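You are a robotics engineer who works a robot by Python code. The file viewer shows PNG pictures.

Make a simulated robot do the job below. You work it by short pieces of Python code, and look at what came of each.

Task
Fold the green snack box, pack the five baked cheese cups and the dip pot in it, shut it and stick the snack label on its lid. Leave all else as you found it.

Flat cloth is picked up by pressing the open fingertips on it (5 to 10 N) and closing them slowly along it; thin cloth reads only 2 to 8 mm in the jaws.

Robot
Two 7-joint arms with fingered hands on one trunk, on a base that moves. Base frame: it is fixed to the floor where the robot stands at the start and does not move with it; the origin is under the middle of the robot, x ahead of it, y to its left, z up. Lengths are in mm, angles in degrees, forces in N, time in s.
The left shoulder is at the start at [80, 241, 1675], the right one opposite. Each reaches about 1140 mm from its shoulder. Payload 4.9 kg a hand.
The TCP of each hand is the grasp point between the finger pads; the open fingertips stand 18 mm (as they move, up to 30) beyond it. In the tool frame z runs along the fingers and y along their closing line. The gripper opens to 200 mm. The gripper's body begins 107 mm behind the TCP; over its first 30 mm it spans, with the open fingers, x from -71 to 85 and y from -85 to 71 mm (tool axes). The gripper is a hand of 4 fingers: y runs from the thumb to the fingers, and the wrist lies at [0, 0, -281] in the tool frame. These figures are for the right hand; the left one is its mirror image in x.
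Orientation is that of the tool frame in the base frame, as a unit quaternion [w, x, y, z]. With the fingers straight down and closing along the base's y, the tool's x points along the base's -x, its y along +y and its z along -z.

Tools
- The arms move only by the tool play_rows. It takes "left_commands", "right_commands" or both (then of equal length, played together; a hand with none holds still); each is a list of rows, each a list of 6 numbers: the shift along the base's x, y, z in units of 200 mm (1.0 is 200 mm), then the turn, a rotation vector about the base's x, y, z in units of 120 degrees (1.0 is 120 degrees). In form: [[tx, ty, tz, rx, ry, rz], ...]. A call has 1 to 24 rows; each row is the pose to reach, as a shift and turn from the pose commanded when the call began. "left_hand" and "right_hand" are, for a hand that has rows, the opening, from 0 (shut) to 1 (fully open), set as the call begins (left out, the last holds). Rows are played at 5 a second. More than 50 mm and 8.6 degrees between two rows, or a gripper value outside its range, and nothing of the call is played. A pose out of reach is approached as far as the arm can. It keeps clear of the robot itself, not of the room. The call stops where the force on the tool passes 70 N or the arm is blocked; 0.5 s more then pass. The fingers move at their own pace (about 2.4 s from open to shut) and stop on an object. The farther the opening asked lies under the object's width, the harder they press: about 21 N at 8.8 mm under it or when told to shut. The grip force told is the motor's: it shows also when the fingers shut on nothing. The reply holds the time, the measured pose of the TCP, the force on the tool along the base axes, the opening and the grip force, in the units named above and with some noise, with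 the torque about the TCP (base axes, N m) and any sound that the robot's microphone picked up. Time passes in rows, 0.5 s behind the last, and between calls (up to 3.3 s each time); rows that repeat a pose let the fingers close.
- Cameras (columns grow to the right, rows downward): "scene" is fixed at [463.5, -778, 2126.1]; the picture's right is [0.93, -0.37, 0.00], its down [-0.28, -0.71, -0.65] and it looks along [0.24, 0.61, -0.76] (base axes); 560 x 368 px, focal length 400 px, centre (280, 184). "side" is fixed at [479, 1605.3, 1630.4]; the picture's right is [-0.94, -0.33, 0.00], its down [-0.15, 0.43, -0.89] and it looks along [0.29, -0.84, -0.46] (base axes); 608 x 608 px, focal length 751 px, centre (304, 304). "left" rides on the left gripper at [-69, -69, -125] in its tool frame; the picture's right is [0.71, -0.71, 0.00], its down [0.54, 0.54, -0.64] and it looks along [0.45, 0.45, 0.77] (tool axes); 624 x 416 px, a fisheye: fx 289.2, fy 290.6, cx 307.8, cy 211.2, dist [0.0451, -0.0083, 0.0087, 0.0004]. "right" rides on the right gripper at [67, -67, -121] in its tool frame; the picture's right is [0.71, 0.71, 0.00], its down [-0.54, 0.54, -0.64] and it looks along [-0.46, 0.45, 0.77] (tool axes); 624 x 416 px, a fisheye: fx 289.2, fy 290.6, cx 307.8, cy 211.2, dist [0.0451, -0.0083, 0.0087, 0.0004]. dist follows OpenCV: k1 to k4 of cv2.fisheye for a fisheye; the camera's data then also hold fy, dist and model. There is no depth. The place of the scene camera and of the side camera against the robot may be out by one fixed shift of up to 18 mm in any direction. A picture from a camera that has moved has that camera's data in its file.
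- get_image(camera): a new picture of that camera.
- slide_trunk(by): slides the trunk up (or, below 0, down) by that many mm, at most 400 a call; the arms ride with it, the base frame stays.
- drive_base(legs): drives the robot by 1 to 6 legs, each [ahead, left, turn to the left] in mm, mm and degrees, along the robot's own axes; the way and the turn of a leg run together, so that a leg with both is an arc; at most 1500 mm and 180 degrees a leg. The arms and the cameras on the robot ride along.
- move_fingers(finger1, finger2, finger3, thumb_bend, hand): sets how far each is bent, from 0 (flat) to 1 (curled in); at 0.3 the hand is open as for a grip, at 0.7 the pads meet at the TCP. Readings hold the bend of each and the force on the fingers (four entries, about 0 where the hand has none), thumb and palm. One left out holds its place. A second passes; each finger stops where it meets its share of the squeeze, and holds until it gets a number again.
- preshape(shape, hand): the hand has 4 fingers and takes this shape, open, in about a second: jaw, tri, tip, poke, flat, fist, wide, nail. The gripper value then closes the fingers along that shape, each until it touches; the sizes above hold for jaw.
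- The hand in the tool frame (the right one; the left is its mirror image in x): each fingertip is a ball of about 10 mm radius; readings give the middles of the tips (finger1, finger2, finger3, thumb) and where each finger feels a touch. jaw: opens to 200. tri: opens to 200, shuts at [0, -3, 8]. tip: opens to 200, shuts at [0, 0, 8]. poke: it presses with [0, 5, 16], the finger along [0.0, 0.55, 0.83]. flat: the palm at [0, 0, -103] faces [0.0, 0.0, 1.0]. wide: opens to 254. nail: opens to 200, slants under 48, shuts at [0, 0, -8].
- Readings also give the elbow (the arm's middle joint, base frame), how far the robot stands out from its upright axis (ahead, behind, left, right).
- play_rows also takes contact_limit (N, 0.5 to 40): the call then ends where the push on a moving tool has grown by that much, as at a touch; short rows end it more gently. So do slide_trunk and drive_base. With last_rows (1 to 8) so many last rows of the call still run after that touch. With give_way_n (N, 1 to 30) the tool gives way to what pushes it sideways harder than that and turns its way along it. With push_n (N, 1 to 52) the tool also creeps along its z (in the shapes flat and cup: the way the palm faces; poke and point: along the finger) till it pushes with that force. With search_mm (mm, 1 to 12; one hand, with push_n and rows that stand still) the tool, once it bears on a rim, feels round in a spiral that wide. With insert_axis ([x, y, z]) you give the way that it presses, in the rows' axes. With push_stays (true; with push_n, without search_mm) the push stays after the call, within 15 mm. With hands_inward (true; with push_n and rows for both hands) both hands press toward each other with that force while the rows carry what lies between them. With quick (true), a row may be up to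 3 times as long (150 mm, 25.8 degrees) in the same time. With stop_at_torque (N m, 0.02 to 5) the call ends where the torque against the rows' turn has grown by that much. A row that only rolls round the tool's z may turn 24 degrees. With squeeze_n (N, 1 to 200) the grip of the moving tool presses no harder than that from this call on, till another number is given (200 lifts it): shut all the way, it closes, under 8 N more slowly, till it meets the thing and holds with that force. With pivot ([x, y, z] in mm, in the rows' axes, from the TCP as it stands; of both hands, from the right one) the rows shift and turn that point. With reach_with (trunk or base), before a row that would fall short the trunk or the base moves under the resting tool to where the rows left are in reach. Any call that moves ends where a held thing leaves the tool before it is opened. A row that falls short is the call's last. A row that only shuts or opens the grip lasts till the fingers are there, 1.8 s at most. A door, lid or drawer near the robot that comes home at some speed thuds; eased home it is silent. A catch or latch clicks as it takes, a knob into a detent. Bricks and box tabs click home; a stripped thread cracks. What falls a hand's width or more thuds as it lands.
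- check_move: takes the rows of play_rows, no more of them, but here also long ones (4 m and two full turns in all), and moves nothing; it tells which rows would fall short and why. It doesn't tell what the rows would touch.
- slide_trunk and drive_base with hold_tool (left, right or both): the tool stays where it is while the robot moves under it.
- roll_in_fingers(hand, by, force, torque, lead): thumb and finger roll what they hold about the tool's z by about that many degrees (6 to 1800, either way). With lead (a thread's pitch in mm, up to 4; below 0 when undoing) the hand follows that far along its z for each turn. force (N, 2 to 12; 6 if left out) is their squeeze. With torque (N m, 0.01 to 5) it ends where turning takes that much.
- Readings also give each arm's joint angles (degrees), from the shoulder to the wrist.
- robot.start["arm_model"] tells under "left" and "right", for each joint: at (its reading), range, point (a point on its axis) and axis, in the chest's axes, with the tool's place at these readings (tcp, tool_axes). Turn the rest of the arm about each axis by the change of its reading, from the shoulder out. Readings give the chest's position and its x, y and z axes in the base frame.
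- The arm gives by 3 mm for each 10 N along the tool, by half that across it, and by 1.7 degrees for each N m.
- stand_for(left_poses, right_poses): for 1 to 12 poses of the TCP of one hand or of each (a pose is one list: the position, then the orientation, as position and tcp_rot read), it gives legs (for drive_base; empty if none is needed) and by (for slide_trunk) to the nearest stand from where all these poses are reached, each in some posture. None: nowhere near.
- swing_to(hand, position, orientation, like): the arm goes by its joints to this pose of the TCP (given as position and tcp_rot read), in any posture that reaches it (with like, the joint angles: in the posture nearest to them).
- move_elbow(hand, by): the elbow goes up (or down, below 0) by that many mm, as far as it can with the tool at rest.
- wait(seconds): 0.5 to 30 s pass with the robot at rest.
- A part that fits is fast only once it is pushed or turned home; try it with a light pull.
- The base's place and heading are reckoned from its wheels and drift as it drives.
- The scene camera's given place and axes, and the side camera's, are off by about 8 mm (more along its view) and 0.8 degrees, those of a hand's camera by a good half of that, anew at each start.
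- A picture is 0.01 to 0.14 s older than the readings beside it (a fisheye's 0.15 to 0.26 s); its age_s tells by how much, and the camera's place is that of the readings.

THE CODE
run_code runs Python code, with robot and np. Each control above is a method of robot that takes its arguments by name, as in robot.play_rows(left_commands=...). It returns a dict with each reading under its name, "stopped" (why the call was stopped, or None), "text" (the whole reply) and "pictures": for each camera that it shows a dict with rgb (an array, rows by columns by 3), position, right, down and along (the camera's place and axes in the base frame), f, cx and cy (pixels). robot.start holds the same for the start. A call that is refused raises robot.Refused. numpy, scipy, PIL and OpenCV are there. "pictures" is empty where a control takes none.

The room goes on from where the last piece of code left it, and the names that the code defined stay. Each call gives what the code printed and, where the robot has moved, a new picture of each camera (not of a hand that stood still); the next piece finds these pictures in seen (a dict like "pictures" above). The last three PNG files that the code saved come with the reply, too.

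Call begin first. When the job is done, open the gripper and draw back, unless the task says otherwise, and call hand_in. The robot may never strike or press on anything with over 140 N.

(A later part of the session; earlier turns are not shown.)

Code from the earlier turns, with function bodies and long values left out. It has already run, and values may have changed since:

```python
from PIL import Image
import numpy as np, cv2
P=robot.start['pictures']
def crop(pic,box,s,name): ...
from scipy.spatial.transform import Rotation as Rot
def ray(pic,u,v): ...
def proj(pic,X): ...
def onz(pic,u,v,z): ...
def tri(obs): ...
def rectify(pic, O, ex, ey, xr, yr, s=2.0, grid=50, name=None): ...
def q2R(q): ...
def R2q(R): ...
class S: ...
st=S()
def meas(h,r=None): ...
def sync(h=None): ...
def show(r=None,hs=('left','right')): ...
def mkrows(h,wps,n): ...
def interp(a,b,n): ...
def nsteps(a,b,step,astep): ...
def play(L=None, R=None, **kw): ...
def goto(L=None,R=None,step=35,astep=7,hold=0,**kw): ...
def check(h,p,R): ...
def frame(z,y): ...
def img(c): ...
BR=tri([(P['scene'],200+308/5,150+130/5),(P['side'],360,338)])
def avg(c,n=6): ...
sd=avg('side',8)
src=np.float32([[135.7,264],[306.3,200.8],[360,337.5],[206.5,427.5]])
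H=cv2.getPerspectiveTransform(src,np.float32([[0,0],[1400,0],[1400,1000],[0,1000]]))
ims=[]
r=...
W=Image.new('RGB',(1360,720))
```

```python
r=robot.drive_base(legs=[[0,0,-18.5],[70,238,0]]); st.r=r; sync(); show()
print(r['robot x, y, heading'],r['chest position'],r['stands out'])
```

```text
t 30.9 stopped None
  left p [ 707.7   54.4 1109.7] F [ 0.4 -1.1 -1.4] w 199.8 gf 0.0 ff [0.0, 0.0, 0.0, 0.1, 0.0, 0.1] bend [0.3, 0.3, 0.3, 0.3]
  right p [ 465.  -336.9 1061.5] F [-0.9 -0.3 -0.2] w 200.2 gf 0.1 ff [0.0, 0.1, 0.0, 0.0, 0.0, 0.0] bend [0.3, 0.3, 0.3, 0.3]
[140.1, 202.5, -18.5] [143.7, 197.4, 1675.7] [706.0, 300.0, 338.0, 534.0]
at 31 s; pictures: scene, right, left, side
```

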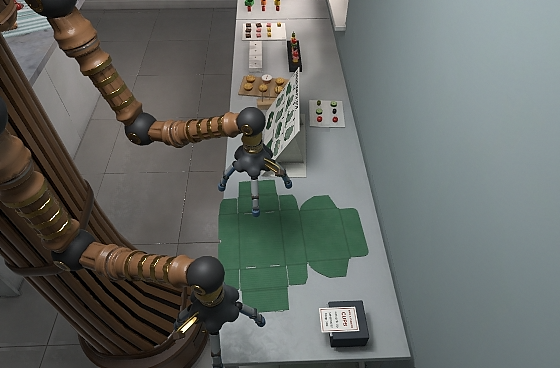

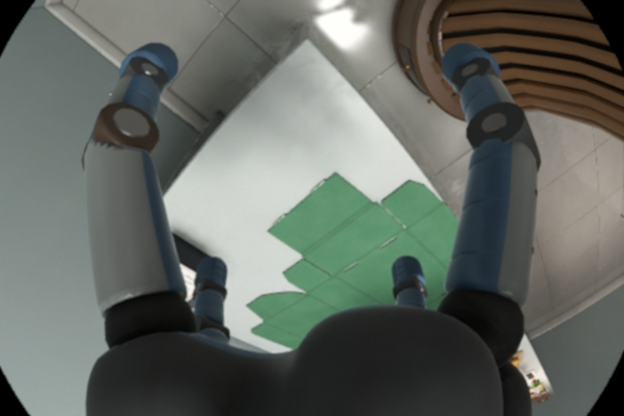

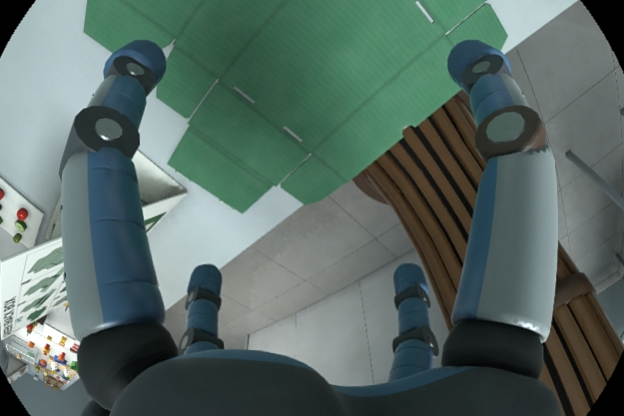

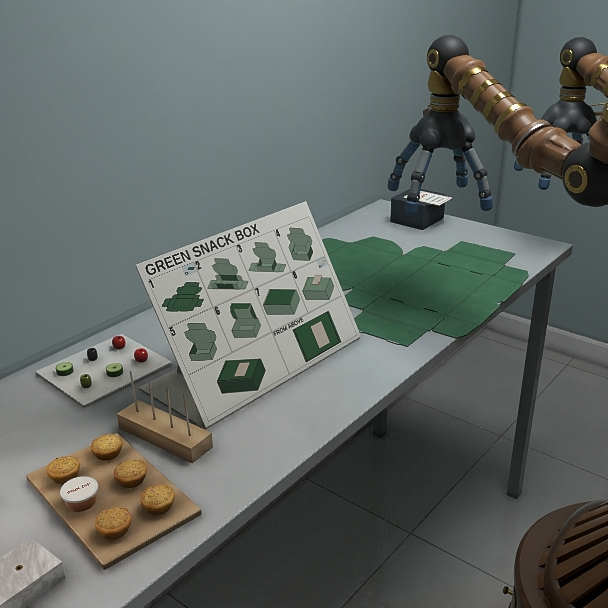

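```python
TA=np.radians(-19.5); RT=Rot.from_rotvec([0,0,TA]); OT=RT.apply([512,241,0])+[0,0,856]
def W(p): return OT+RT.apply(np.array(p,float))
def T(p): return RT.inv().apply(np.array(p,float)-OT)
def WR(R): return RT*R
def TR(R): return RT.inv()*R
def rz(a): return Rot.from_rotvec([0,0,np.radians(a)])
def rx(a): return Rot.from_rotvec([np.radians(a),0,0])
def ry(a): return Rot.from_rotvec([0,np.radians(a),0])
DOWN=frame([0,0,-1],[0,1,0])
def wp(t):
    if t is None: return None
    return (W(t[0]) if t[0] is not None else None, WR(t[1]) if t[1] is not None else None)
def go(L=None,R=None,**kw): return goto(wp(L),wp(R),**kw)
def playT(L=None,R=None,**kw): return play([wp(t) for t in L] if L else None,[wp(t) for t in R] if R else None,**kw)
def cur(h): p,R=st.cmd[h]; return T(p),TR(R)
def tips(h,r=None):
    r=r or st.r; p,R=meas(h,r); return T(p+R.apply(np.array(r[h+'_fingertips'])))
def sh(hs=('left','right'),r=None):
    r=r or st.r
    print('t',r['time'],'stopped',r['stopped'])
    for h in hs:
        p,R=meas(h,r); F=r.get(h+'_mean force',r[h+'_wrist_force'])
        print(' ',h,'p',T(p),'z',np.round(TR(R).apply([0,0,1]),2).tolist(),'F',RT.inv().apply(F),'w',r[h+'_grip_width'],'ff',r[h+'_finger forces'],'j',np.round(r[h+'_joint angles']).astype(int).tolist())
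        print('     tips',np.round(tips(h,r),1).tolist())
def wait(s=0.6): st.r=robot.wait(seconds=s); return st.r
def shape(h,s): st.r=robot.preshape(shape=s,hand=h); return st.r
def grip(h,v,n=2,**kw): return play(**{h[0].upper():[st.cmd[h]]*n},**{h+'_hand':v},**kw)
def top(pic,xr,yr,z=0,s=2,grid=50,name=None):
    # picture up = +X(table depth), picture left = +Y ; labels: horizontal=-Y
    return rectify(pic,W([0,0,z]),RT.apply([0,-1,0]),RT.apply([1,0,0]),(-yr[1],-yr[0]),xr,s,grid,name)
sh()
go(R=([90,-420,80],DOWN),right_hand=0.1)
grip('right',0.05,4)
go(R=([90,-420,35],DOWN))
go(R=([90,-420,5],DOWN),step=2,contact_limit=3)
wait();sh(['right']); print(st.r['text'])
```

```text
t 30.9 stopped None
  left p [136.9  46.5 253.7] z [-0.0, 0.0, -1.0] F [ 0.7 -0.9 -1.4] w 199.8 ff [0.0, 0.0, 0.0, 0.1, 0.0, 0.1] j [-23, 14, 1, 101, 0, -115, 112]
     tips [[247.1, 49.1, 245.9], [134.8, 156.2, 246.1], [26.8, 44.8, 246.1], [139.3, -64.3, 244.7]]
  right p [  38.8 -403.4  205.5] z [-0.0, 0.0, -1.0] F [-0.7 -0.6 -0.2] w 200.2 ff [0.0, 0.1, 0.0, 0.0, 0.0, 0.0] j [16, -2, 7, 114, 0, -112, -113]
     tips [[-70.1, -406.1, 198.0], [35.8, -294.9, 197.6], [147.7, -400.5, 197.0], [41.2, -513.6, 197.8]]
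STOP stopped in row 9 (right hand): the force on the tool changed by as much as was asked; the commanded pose now lies on the row's line, as far along as the tool got
t 39.6 stopped None
  right p [  87.7 -416.8   23.4] z [0.0, -0.0, -1.0] F [-0.6  0.   0.7] w 11.9 ff [0.1, 0.4, 0.0, 0.0, 0.1, 0.1] j [16, 4, 8, 82, -1, -86, -112]
     tips [[72.4, -417.2, 15.7], [87.9, -401.0, 16.0], [103.0, -416.8, 15.7], [87.9, -431.9, 15.6]]
time: 39.6
left_position: [709.3, 57.5, 1108.6]
left_tcp_rot: [-0.001, 0.159, 0.987, 0.0]
left_wrist_force: [0.2, -0.3, 0.1]
left_mean force: [0.25, -0.29, 0.02]
left_moment: [-0.01, 0.0, 0.01]
left_grip_width: 199.8
left_gripper_force: 0.1
left_shape: jaw
left_bend: [0.3, 0.3, 0.3, 0.3]
left_finger forces: [0.1, 0.0, 0.1, 0.0, 0.0, 0.0]
left_fingertips: [[-110.2, 0.3, 7.7], [-0.1, 109.7, 8.0], [110.2, 0.6, 7.7], [0.0, -110.9, 8.6]]
left_joint angles: [-22.9, 14.1, 1.3, 101.2, -0.4, -115.3, 111.5]
left_elbow: [405.3, 308.2, 1250.8]
right_position: [506.6, -365.9, 879.4]
right_tcp_rot: [0.001, 0.168, 0.986, -0.001]
right_wrist_force: [-0.5, -0.1, 1.0]
right_mean force: [-0.51, 0.22, 0.7]
right_moment: [0.01, -0.03, -0.01]
right_grip_width: 11.9
right_gripper_force: 0.1
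right_shape: jaw
right_bend: [0.68, 0.68, 0.68, 0.68]
right_finger forces: [0.1, 0.4, 0.0, 0.0, 0.1, 0.1]
right_fingertips: [[15.3, -0.3, 7.7], [-0.2, 15.8, 7.4], [-15.3, 0.0, 7.7], [-0.2, -15.1, 7.8]]
right_touch: [-, [0.6, 12.5, 19.0], -, -]
right_joint angles: [15.8, 3.8, 7.5, 82.4, -0.6, -85.8, -111.9]
right_elbow: [195.9, -94.0, 1231.3]
trunk travel left (down, up): [-693.0, 147.0]
robot x, y, heading: [140.4, 203.0, -18.5]
stands out: [707.0, 300.0, 342.0, 519.0]
chest position: [146.9, 199.8, 1674.8]
chest axes: [[0.9499, -0.3125, -0.0032], [0.3125, 0.9499, 0.001], [0.0027, -0.002, 1.0]]
at 40 s; pictures: scene, right, left, side
```

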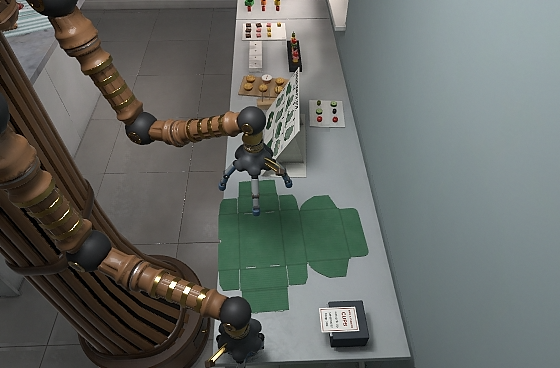

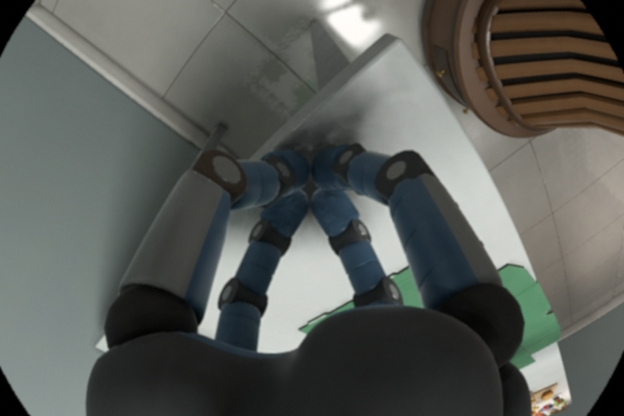

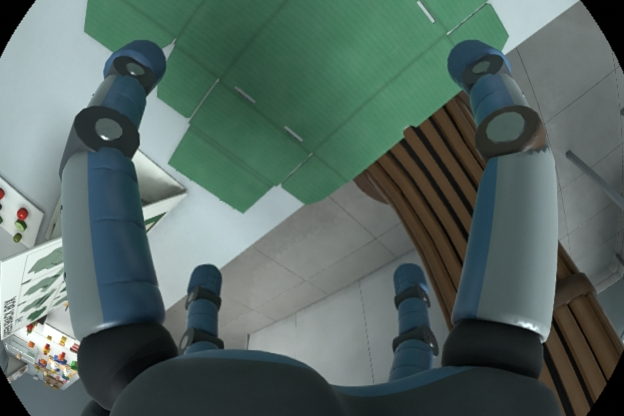

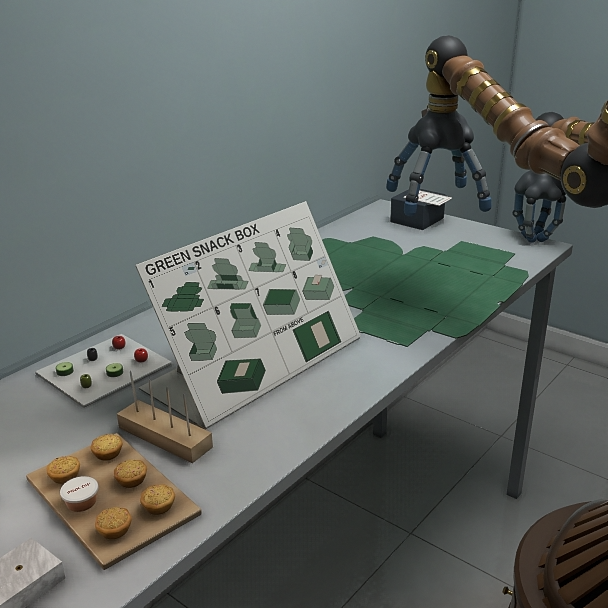

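```python
OT[2]=860.5
sync()
go(R=([90,-400,120],DOWN),right_hand=1.0)
def snap(h,n=2):
    wait(0.7); 
    p=avg(h,n); p['pose']=meas(h); p['hand']=h; return p
def camtool(h): return np.array([-69,-69,-125.]) if h=='left' else np.array([67,-67,-121.])
CAL=[]
go(L=([120,230,200],DOWN))
wait(); sync()
for pos,a in [([100,-180,110],0),([170,-170,110],-45),([300,-130,130],-20),([130,-100,160],40)]:
    go(R=(pos,rz(a)*DOWN)); CAL.append(snap('right'))
    sh(['right'])
go(R=([90,-380,200],DOWN))
for i,p in enumerate(CAL[:3]): Image.fromarray(p['rgb']).resize((1248,832),Image.LANCZOS).save('abc'[i]+'.png')
```

```text
t 47.6 stopped None
  right p [  97.8 -179.4  108. ] z [-0.0, 0.0, -1.0] F [-0.1 -0.1  0.1] w 199.3 ff [0.0, 0.1, 0.1, 0.0, 0.0, 0.0] j [0, 0, -7, 98, 0, -99, -82]
     tips [[-12.4, -179.6, 100.1], [97.6, -69.6, 100.0], [207.6, -178.8, 100.0], [97.8, -289.6, 100.0]]
t 50.0 stopped None
  right p [ 167.3 -171.8  108.5] z [-0.0, 0.0, -1.0] F [ 0.   0.1 -0.1] w 199.3 ff [0.0, 0.0, 0.0, 0.0, 0.0, 0.0] j [-2, 10, -5, 88, 1, -97, -37]
     tips [[88.9, -94.3, 100.8], [244.5, -93.8, 100.2], [245.6, -248.8, 100.3], [89.6, -250.0, 100.8]]
t 52.1 stopped None
  right p [ 297.4 -129.3  128.3] z [-0.0, -0.0, -1.0] F [ 0.2 -0.1 -0.2] w 199.3 ff [0.0, 0.1, 0.0, 0.1, 0.0, 0.1] j [-3, 29, -9, 63, 4, -92, -58]
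     tips [[193.7, -92.2, 120.3], [334.5, -26.0, 119.7], [400.9, -166.0, 120.4], [260.1, -233.0, 120.9]]
t 55.1 stopped None
  right p [127.5 -98.8 158. ] z [-0.0, 0.0, -1.0] F [0.1 0.2 0.3] w 199.3 ff [0.0, 0.1, 0.0, 0.0, 0.0, 0.0] j [3, 8, -20, 98, 3, -105, -111]
     tips [[43.1, -169.7, 150.2], [56.8, -14.7, 150.3], [211.3, -27.8, 149.9], [198.2, -183.2, 149.7]]
at 57 s; pictures: scene, right, left, side, a.png, b.png, c.png
```

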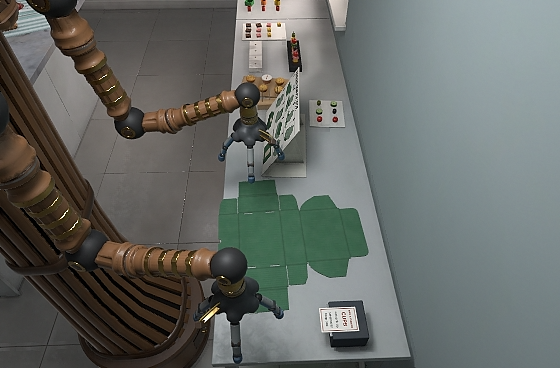

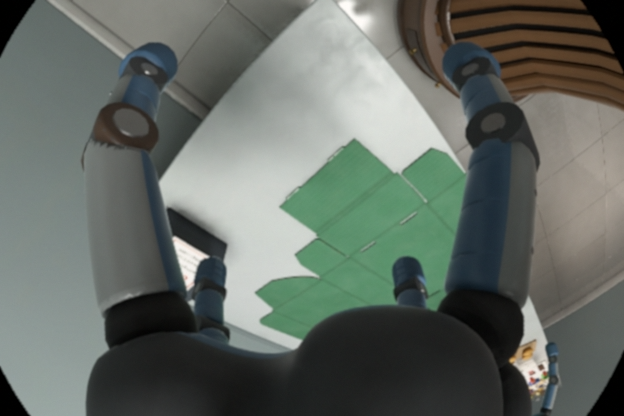

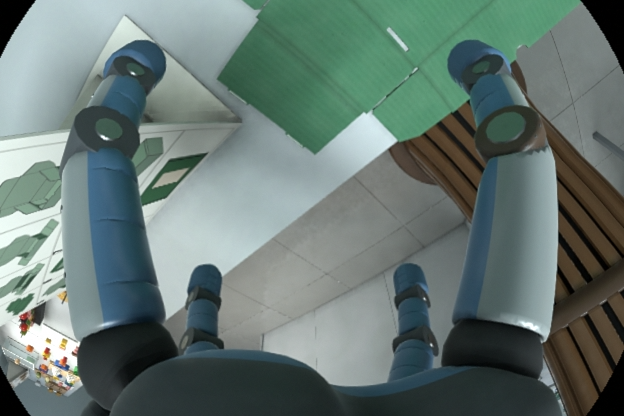

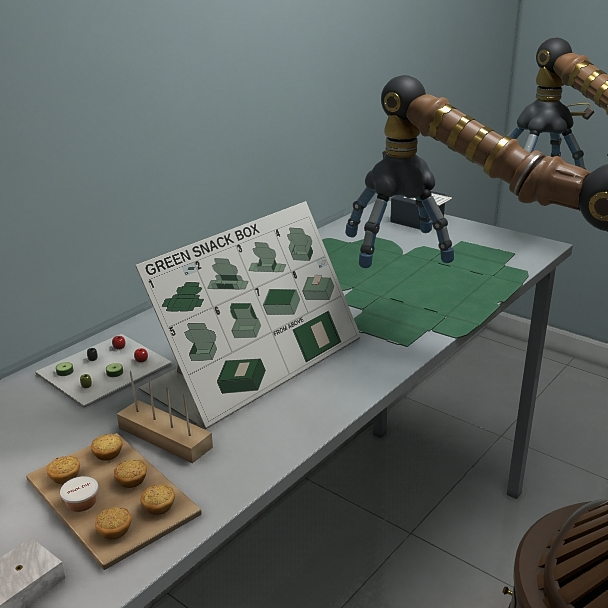

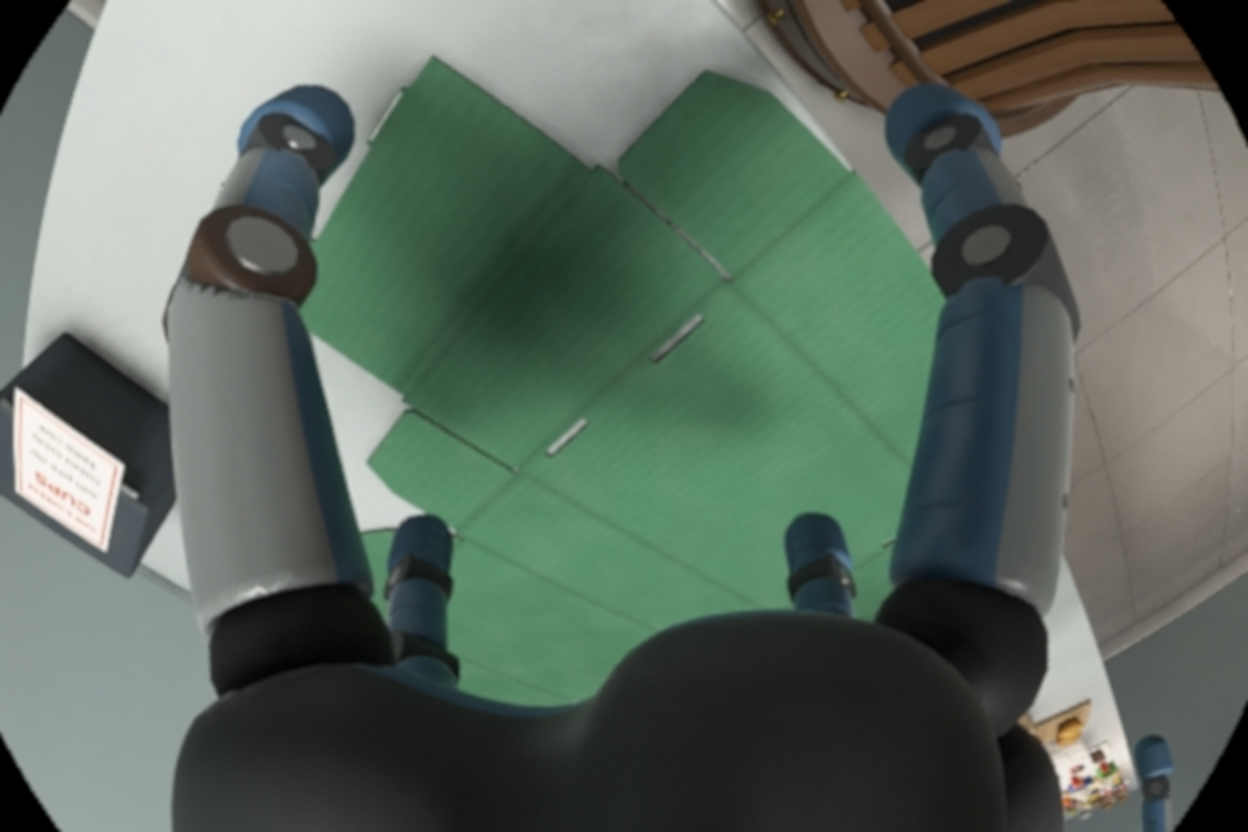

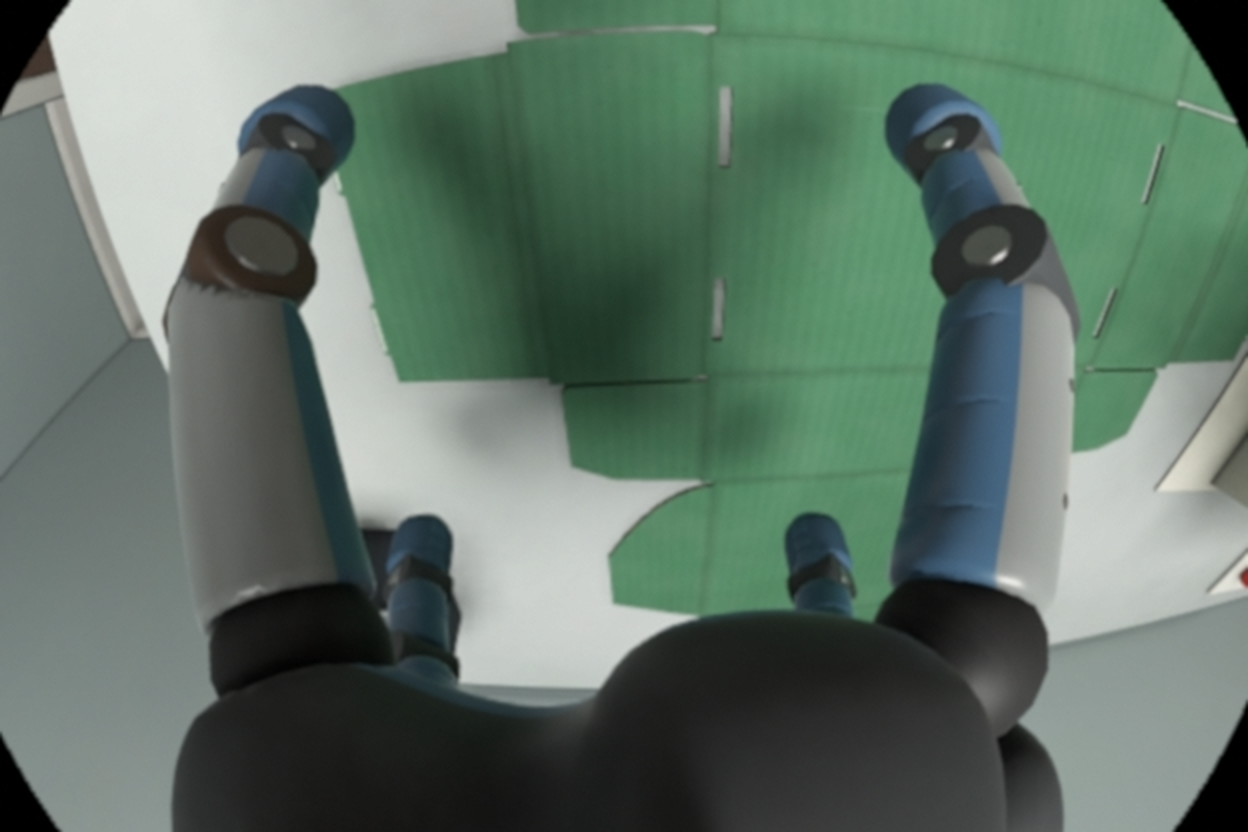

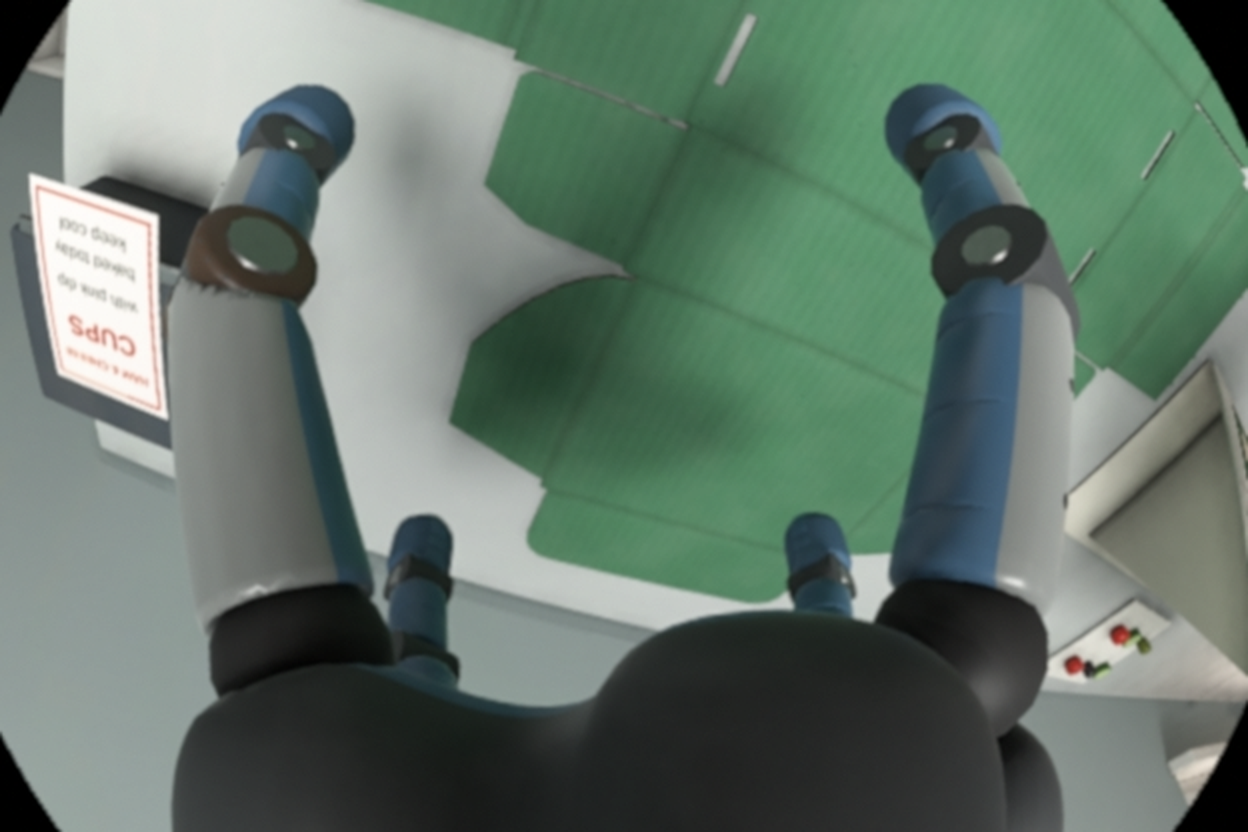

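```python
wait(); sync()
for pos,a in [([90,130,110],0),([150,120,110],45),([280,20,130],20),([100,0,140],-45),([40,100,110],-90)]:
    go(L=(pos,rz(a)*DOWN)); CAL.append(snap('left'))
    sh(['left'])
go(L=([40,250,220],DOWN))
for i,p in enumerate([CAL[4],CAL[5],CAL[7]]): Image.fromarray(p['rgb']).resize((1248,832),Image.LANCZOS).save('abc'[i]+'.png')
```

```text
t 59.9 stopped None
  left p [ 89.6 131.  109.5] z [0.01, 0.01, -1.0] F [ 0.3 -0.2 -0.1] w 199.8 ff [0.0, 0.0, 0.1, 0.0, 0.1, 0.1] j [-17, 2, 3, 97, 0, -98, 103]
     tips [[199.9, 130.9, 102.6], [90.2, 240.7, 102.1], [-20.5, 132.0, 101.0], [89.3, 20.1, 100.3]]
t 62.5 stopped None
  left p [151.1 119.3 108.3] z [-0.0, 0.0, -1.0] F [ 0.2 -0.   0.2] w 199.8 ff [0.0, 0.0, 0.0, 0.2, 0.0, 0.1] j [-19, 10, 5, 87, -1, -97, 147]
     tips [[228.9, 197.4, 100.9], [73.7, 197.1, 100.7], [72.6, 41.9, 100.3], [229.4, 40.8, 99.3]]
t 64.6 stopped None
  left p [282.4  19.3 127.5] z [0.0, 0.0, -1.0] F [ 0.1 -0.2  0.1] w 199.8 ff [0.0, 0.0, 0.0, 0.0, 0.0, 0.1] j [-20, 32, 0, 58, 0, -89, 129]
     tips [[385.9, 57.2, 120.5], [245.1, 122.5, 119.7], [178.6, -17.7, 119.1], [320.3, -84.9, 118.7]]
t 68.3 stopped None
  left p [101.   -0.  140.2] z [0.0, 0.0, -1.0] F [ 0.4 -0.1  0.1] w 199.8 ff [0.1, 0.1, 0.0, 0.0, 0.0, 0.1] j [-19, 9, -11, 92, 2, -101, 74]
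     tips [[179.0, -78.0, 132.8], [178.9, 77.2, 132.6], [23.8, 78.6, 132.2], [22.4, -78.2, 131.2]]
t 71.0 stopped None
  left p [ 39.8 100.2 109.3] z [0.0, 0.0, -1.0] F [-0.2  0.3  0.1] w 199.8 ff [0.1, 0.0, 0.0, 0.1, 0.0, 0.1] j [-12, -3, -8, 102, 0, -99, 18]
     tips [[39.5, -10.0, 101.5], [149.5, 99.5, 101.6], [41.0, 210.4, 101.7], [-71.1, 100.7, 100.4]]
at 75 s; pictures: scene, left, side, a.png, b.png, c.png
```

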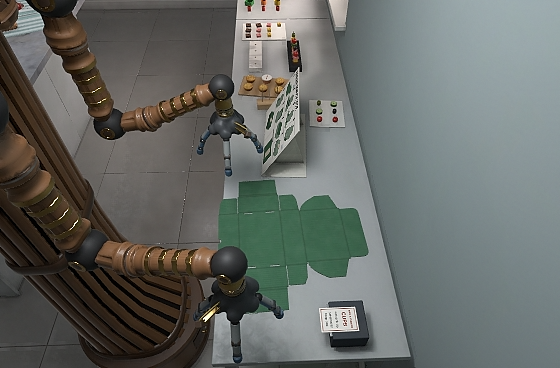

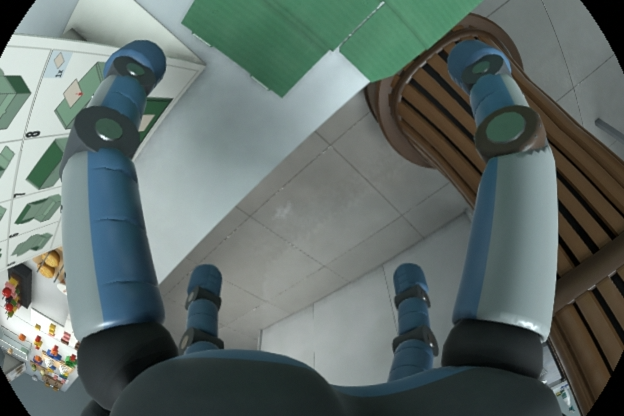

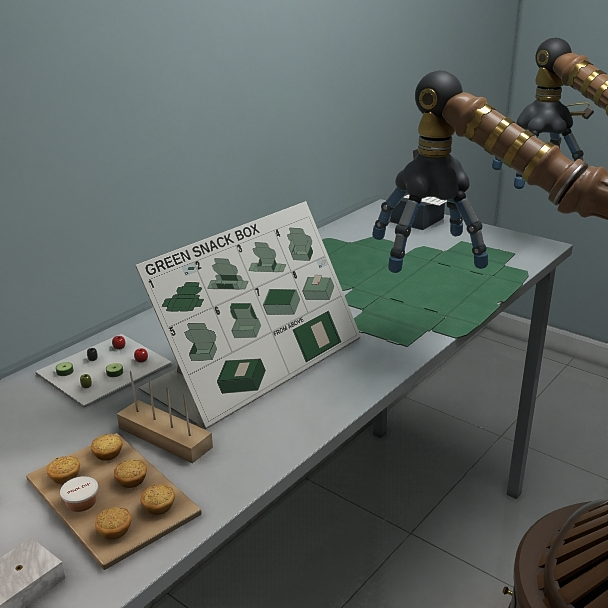

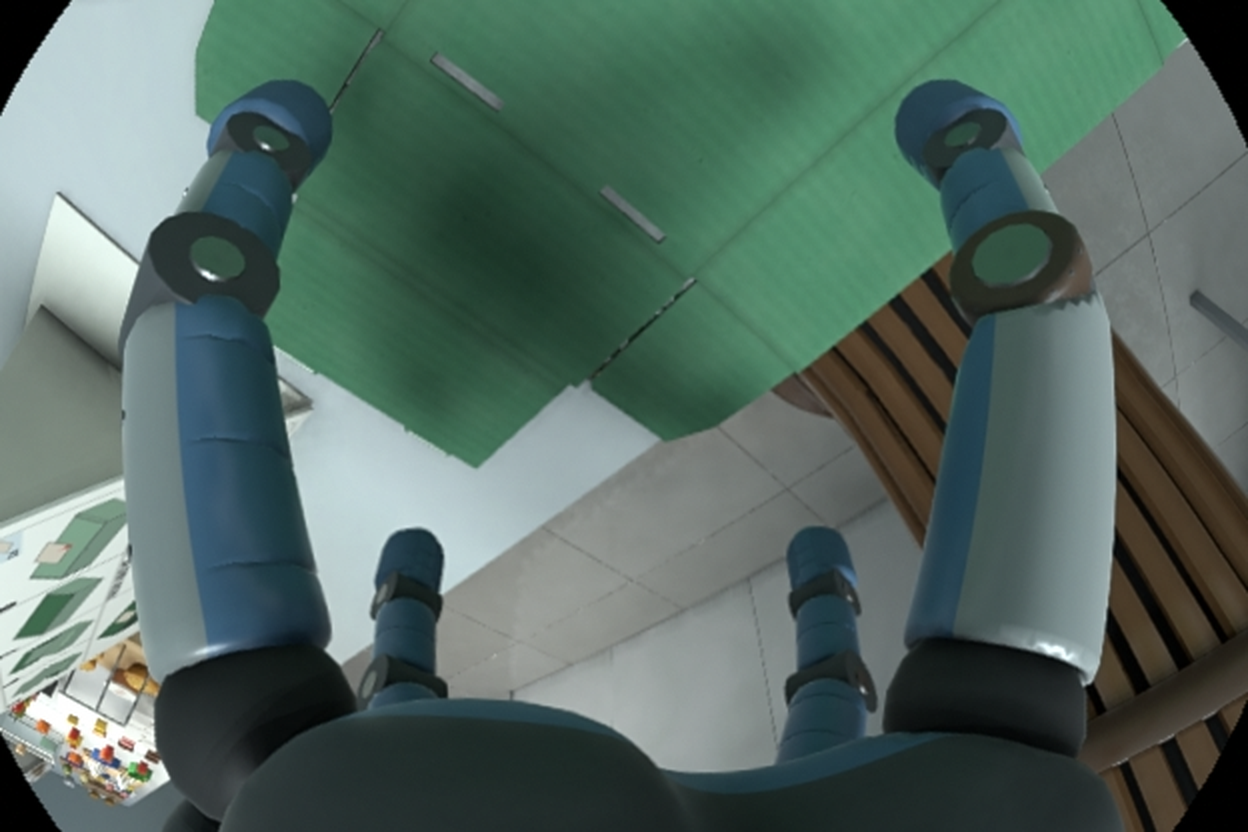

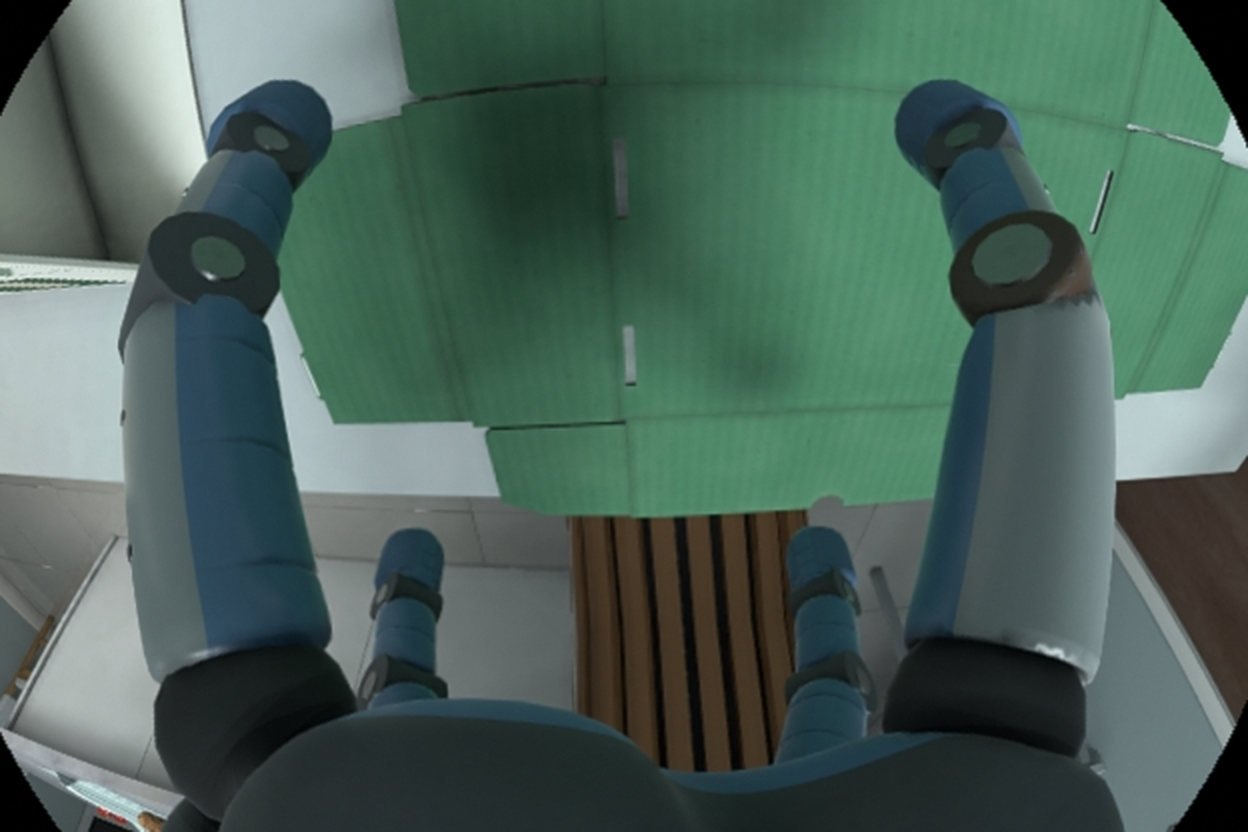

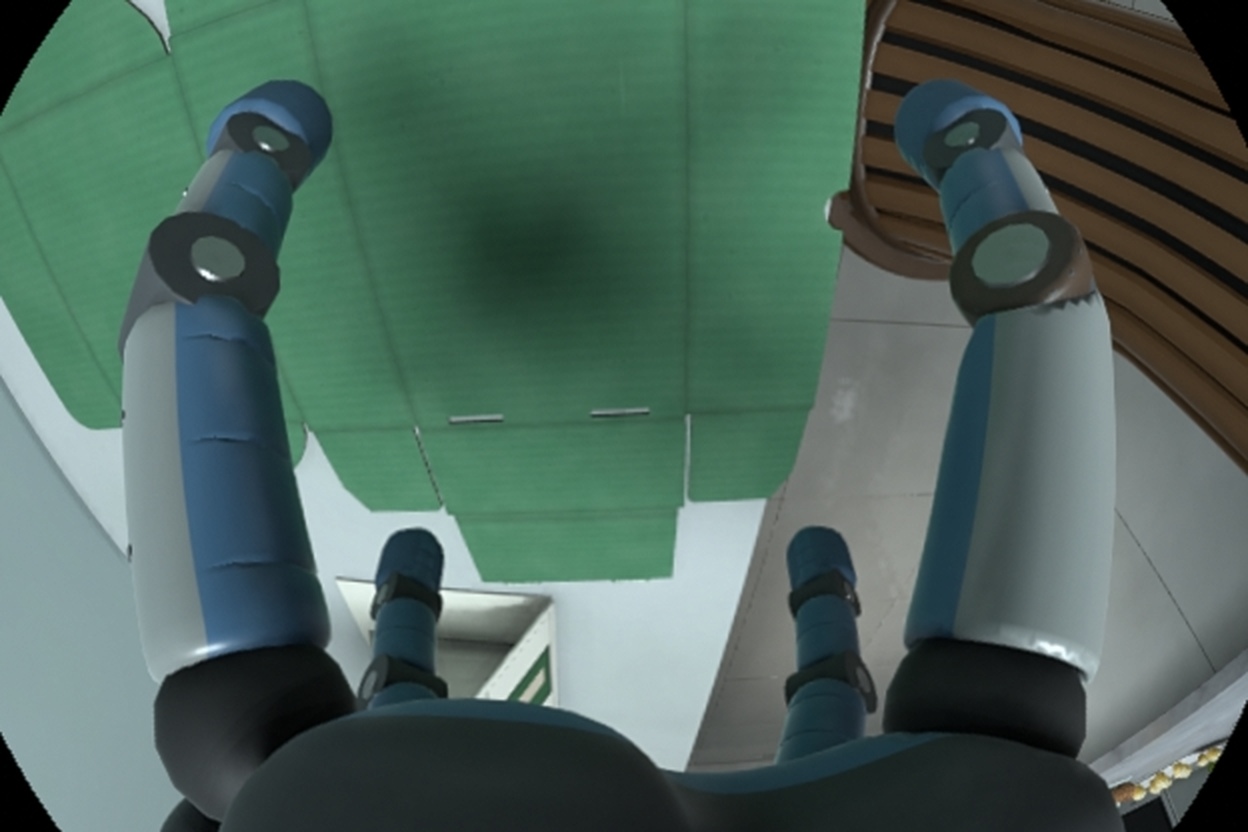

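```python
from scipy.optimize import least_squares
OBS={0:dict(SRF=(678,338),SRB=(567,438),IRF=(434,57),CRF=(730,279),CRB=(517,471),ERB=(367,461)),
1:dict(SRF=(725,126),SRB=(717,309),IRB=(399,380),CRF=(715,30),CRB=(706,378),SLF=(1153,174),SLB=(1104,312),CLF=(1179,103),ERB=(572,466),DR=(613,603)),
2:dict(SRB=(735,50),CRB=(687,126),ERB=(486,183),DR=(450,421),SLF=(1158,155),CLF=(1196,104),ILB=(1156,399)),
4:dict(SLB=(467,82),SLF=(632,214),CLF=(695,281),CLB=(381,32),ILF=(478,467)),
5:dict(SLB=(620,178),SLF=(629,355),CLB=(605,80),CLF=(624,423),ILF=(331,422),SRB=(1102,202),CRB=(1128,127),IRF=(1201,386)),
7:dict(SLB=(476,419),SLF=(620,412),CLF=(688,415),CLB=(416,428),ILF=(671,576),ILB=(483,581))}
names=sorted({k for o in OBS.values() for k in o})
def corr(p,c):
    # c: shift (3, camera axes), rotvec (3, deg, camera axes)
    M=np.stack([p['right'],p['down'],p['along']],1); M=Rot.from_matrix(M).as_matrix()
    q=dict(p); q['position']=np.array(p['position'])+M@c[:3]
    M2=M@Rot.from_rotvec(np.radians(c[3:6])).as_matrix(); q['right'],q['down'],q['along']=M2.T
    return q
x0=[]
for n in names:
    i=[i for i in OBS if n in OBS[i]][0]; u,v=OBS[i][n]; x0+=list(T(onz(CAL[i],u/2,v/2,863))[:2])
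x0=np.array([0]*12+[2.5]+x0,float)
def res(x):
    r=[]
    for i,o in OBS.items():
        q=corr(CAL[i],x[:6] if CAL[i]['hand']=='right' else x[6:12])
        for n,(u,v) in o.items():
            k=13+2*names.index(n); r+=list((proj(q,W([x[k],x[k+1],x[12]]))-np.array([u,v])/2)/0.7)
    r+=list(x[:3]/3)+list(x[3:6]/0.4)+list(x[6:9]/3)+list(x[9:12]/0.4)+[(x[12]-2.5)/1.0]
    return np.array(r)
s=least_squares(res,x0); x=s.x
np.set_printoptions(precision=2)
print(x[:13],np.sqrt(np.mean(s.fun**2)),np.abs(s.fun).max())
np.set_printoptions(precision=1)
PT={n:np.array([x[13+2*i],x[14+2*i],x[12]]) for i,n in enumerate(names)}
for n in names: print(n,PT[n])
CC={'right':x[:6],'left':x[6:12]}
sc=avg('scene',4); sd=avg('side',4)
crop(sc,(205,170,385,320),7,'a.png'); crop(sd,(310,220,540,360),6,'b.png')
```

```text
[ -3.99   3.26 -14.87   0.37   0.34   0.47  -0.86  -0.19  -0.87   0.22   0.27   0.41   0.93] 0.8268584418664596 4.957774874256964
CLB [222.7 122.7   0.9]
CLF [ 55.6 114.4   0.9]
CRB [ 235.4 -125.8    0.9]
CRF [  70.1 -133.7    0.9]
DR [ 440.7 -173.9    0.9]
ERB [ 296.6 -197.7    0.9]
ILB [205.8 284.2   0.9]
ILF [ 55.7 278.1   0.9]
IRB [ 235.4 -287.     0.9]
IRF [  86.1 -294.2    0.9]
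SLB [182.9 116.6   0.9]
SLF [ 96.7 112.1   0.9]
SRB [ 195.5 -123.4    0.9]
SRF [ 109.  -127.1    0.9]
at 75 s; pictures: a.png, b.png
```

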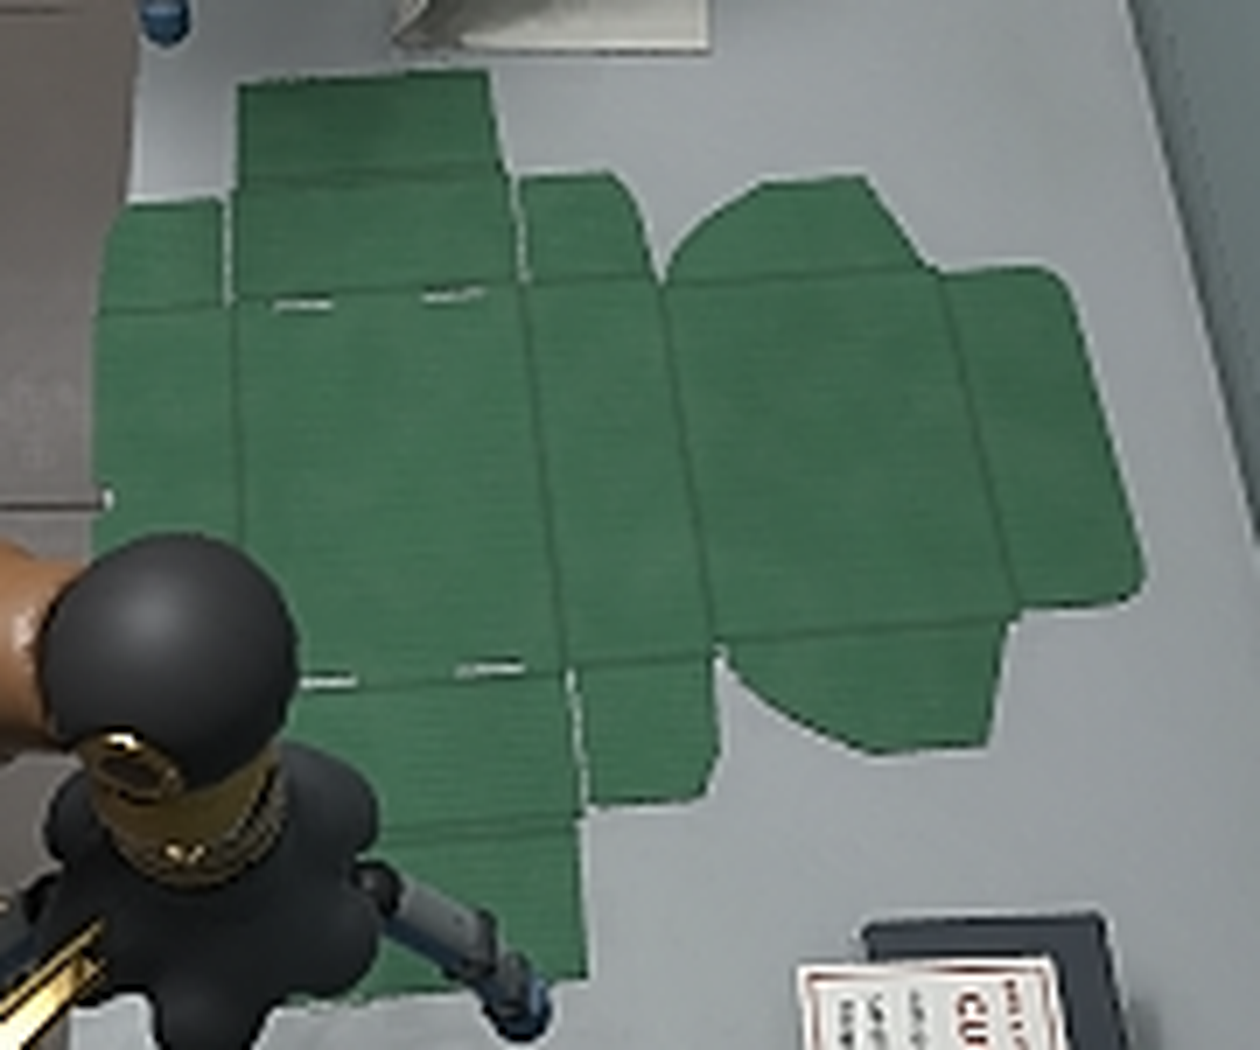

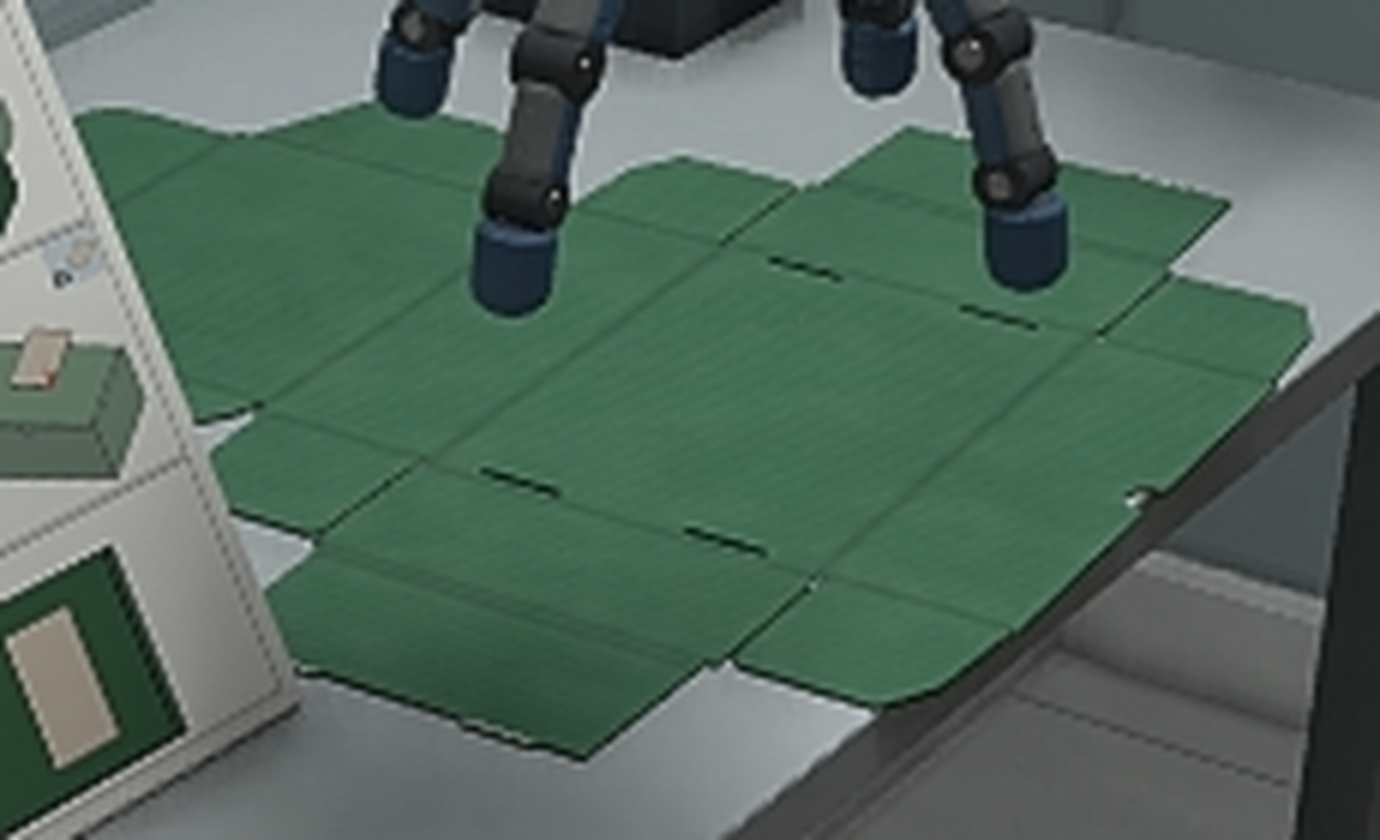

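```python
OS={k:(205+u/7,170+v/7) for k,(u,v) in dict(SLF=(304,305),SLB=(455,295),SRB=(491,669),CLF=(229,304),CLB=(524,282),CRB=(570,672),ILF=(238,86),ILB=(488,70),IRB=(586,976),DR=(989,746),ERB=(704,796)).items()}
OD={k:(310+u/6,220+v/6) for k,(u,v) in dict(SRB=(806,269),SRF=(999,317),SLB=(520,482),SLF=(726,541),CRF=(1099,334),CRB=(722,243),CLB=(425,462),CLF=(819,581),IRF=(1231,202),IRB=(908,127),ILF=(584,758),ERB=(683,156)).items()}
tl=tips('left'); tr_=tips('right')
FD=[(tl[i],(310+u/6,220+v/6)) for i,(u,v) in enumerate([(412,81),(513,275),(1026,250),(878,60)])]
FS=[(tr_[2],(205+522/7,170+1012/7)),(tl[3],(205+166/7,170+22/7))]
def res(x):
    r=[]
    def pt(n): k=25+2*names.index(n); return W([x[k],x[k+1],x[24]])
    for i,o in OBS.items():
        q=corr(CAL[i],x[:6] if CAL[i]['hand']=='right' else x[6:12])
        for n,(u,v) in o.items(): r+=list((proj(q,pt(n))-np.array([u,v])/2)/0.7)
    q1=corr(sc,x[12:18]); q2=corr(sd,x[18:24])
    for n,uv in OS.items(): r+=list((proj(q1,pt(n))-uv)/0.5)
    for n,uv in OD.items(): r+=list((proj(q2,pt(n))-uv)/0.5)
    for p,uv in FS: r+=list((proj(q1,W(p))-uv)/0.8)
    for p,uv in FD: r+=list((proj(q2,W(p))-uv)/0.8)
    for k in (0,6): r+=list(x[k:k+3]/[3,3,12])+list(x[k+3:k+6]/0.4)
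    for k in (12,18): r+=list(x[k:k+3]/[12,12,25])+list(x[k+3:k+6]/0.7)
    r+=[(x[24]-2.0)/0.7]
    return np.array(r)
s=least_squares(res,np.r_[x[:12],np.zeros(12),x[12:]]); x=s.x
np.set_printoptions(precision=2)
print(x[:24].reshape(4,6),x[24],np.sqrt(np.mean(s.fun**2)),np.abs(s.fun).max())
np.set_printoptions(precision=1)
PT={n:np.array([x[25+2*i],x[26+2*i],x[24]]) for i,n in enumerate(names)}
CC={'right':x[:6],'left':x[6:12],'scene':x[12:18],'side':x[18:24]}
def cam(c,n=1): return corr(avg(c,n),CC[c])
ctr=np.mean([PT[k] for k in ['SLB','SLF','SRB','SRF']],0)
d=(PT['ILB']+PT['ILF']-PT['IRB']-PT['IRF']); ang=np.degrees(np.arctan2(d[1],d[0]))-90
print(ctr,ang)
for n in names: print(n,rz(-ang).apply(PT[n]-ctr))
def rect2(pic,O,ex,ey,xr,yr,s=2,grid=50,name=None):
    q=dict(pic); q['cx']=pic['cx']-0.5; q['cy']=pic['cy']-0.5
    return rectify(q,W(O),RT.apply(ex),RT.apply(ey),xr,yr,s,grid,name)
def top(pic,xr,yr,z=0,s=2,grid=50,name=None):
    return rect2(pic,[0,0,z],[1,0,0],[0,1,0],xr,yr,s,grid,name)
Rb=rz(ang)
rect2(corr(CAL[2],CC['right']),ctr,Rb.apply([1,0,0]),Rb.apply([0,1,0]),(-170,430),(-320,200),2.4,20,'a.png')
rect2(corr(CAL[4],CC['left']),ctr,Rb.apply([1,0,0]),Rb.apply([0,1,0]),(-180,200),(-100,320),3,20,'b.png')
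top(corr(sc,CC['scene']),(-50,650),(-550,450),2,1.2,50,'c.png')
```

```text
[[ -3.3    3.48 -16.14   0.3    0.25   0.45]
 [ -1.1    0.14  -0.97   0.19   0.32   0.46]
 [ -1.82   2.45 -10.98   0.07   0.31   0.33]
 [  9.16   3.33   8.05   0.28  -0.11   0.54]] 1.8121374110241941 0.5881256031767258 2.0009984172588298
[145.8  -5.3   1.8] 2.959625089955864
CLB [ 82.9 123.8   0. ]
CLF [-83.9 124.4   0. ]
CRB [  83.  -124.7    0. ]
CRF [ -82.6 -124.2    0. ]
DR [ 286.3 -183.8    0. ]
ERB [ 140.7 -199.7    0. ]
ILB [ 74.8 285.7   0. ]
ILF [-75.3 287.2   0. ]
IRB [  74.5 -285.7    0. ]
IRF [ -75.  -285.5    0. ]
SLB [ 43.  119.8   0. ]
SLF [-43.  119.8   0. ]
SRB [  43.2 -120.2    0. ]
SRF [ -43.2 -119.5    0. ]
at 75 s; pictures: a.png, b.png, c.png
```

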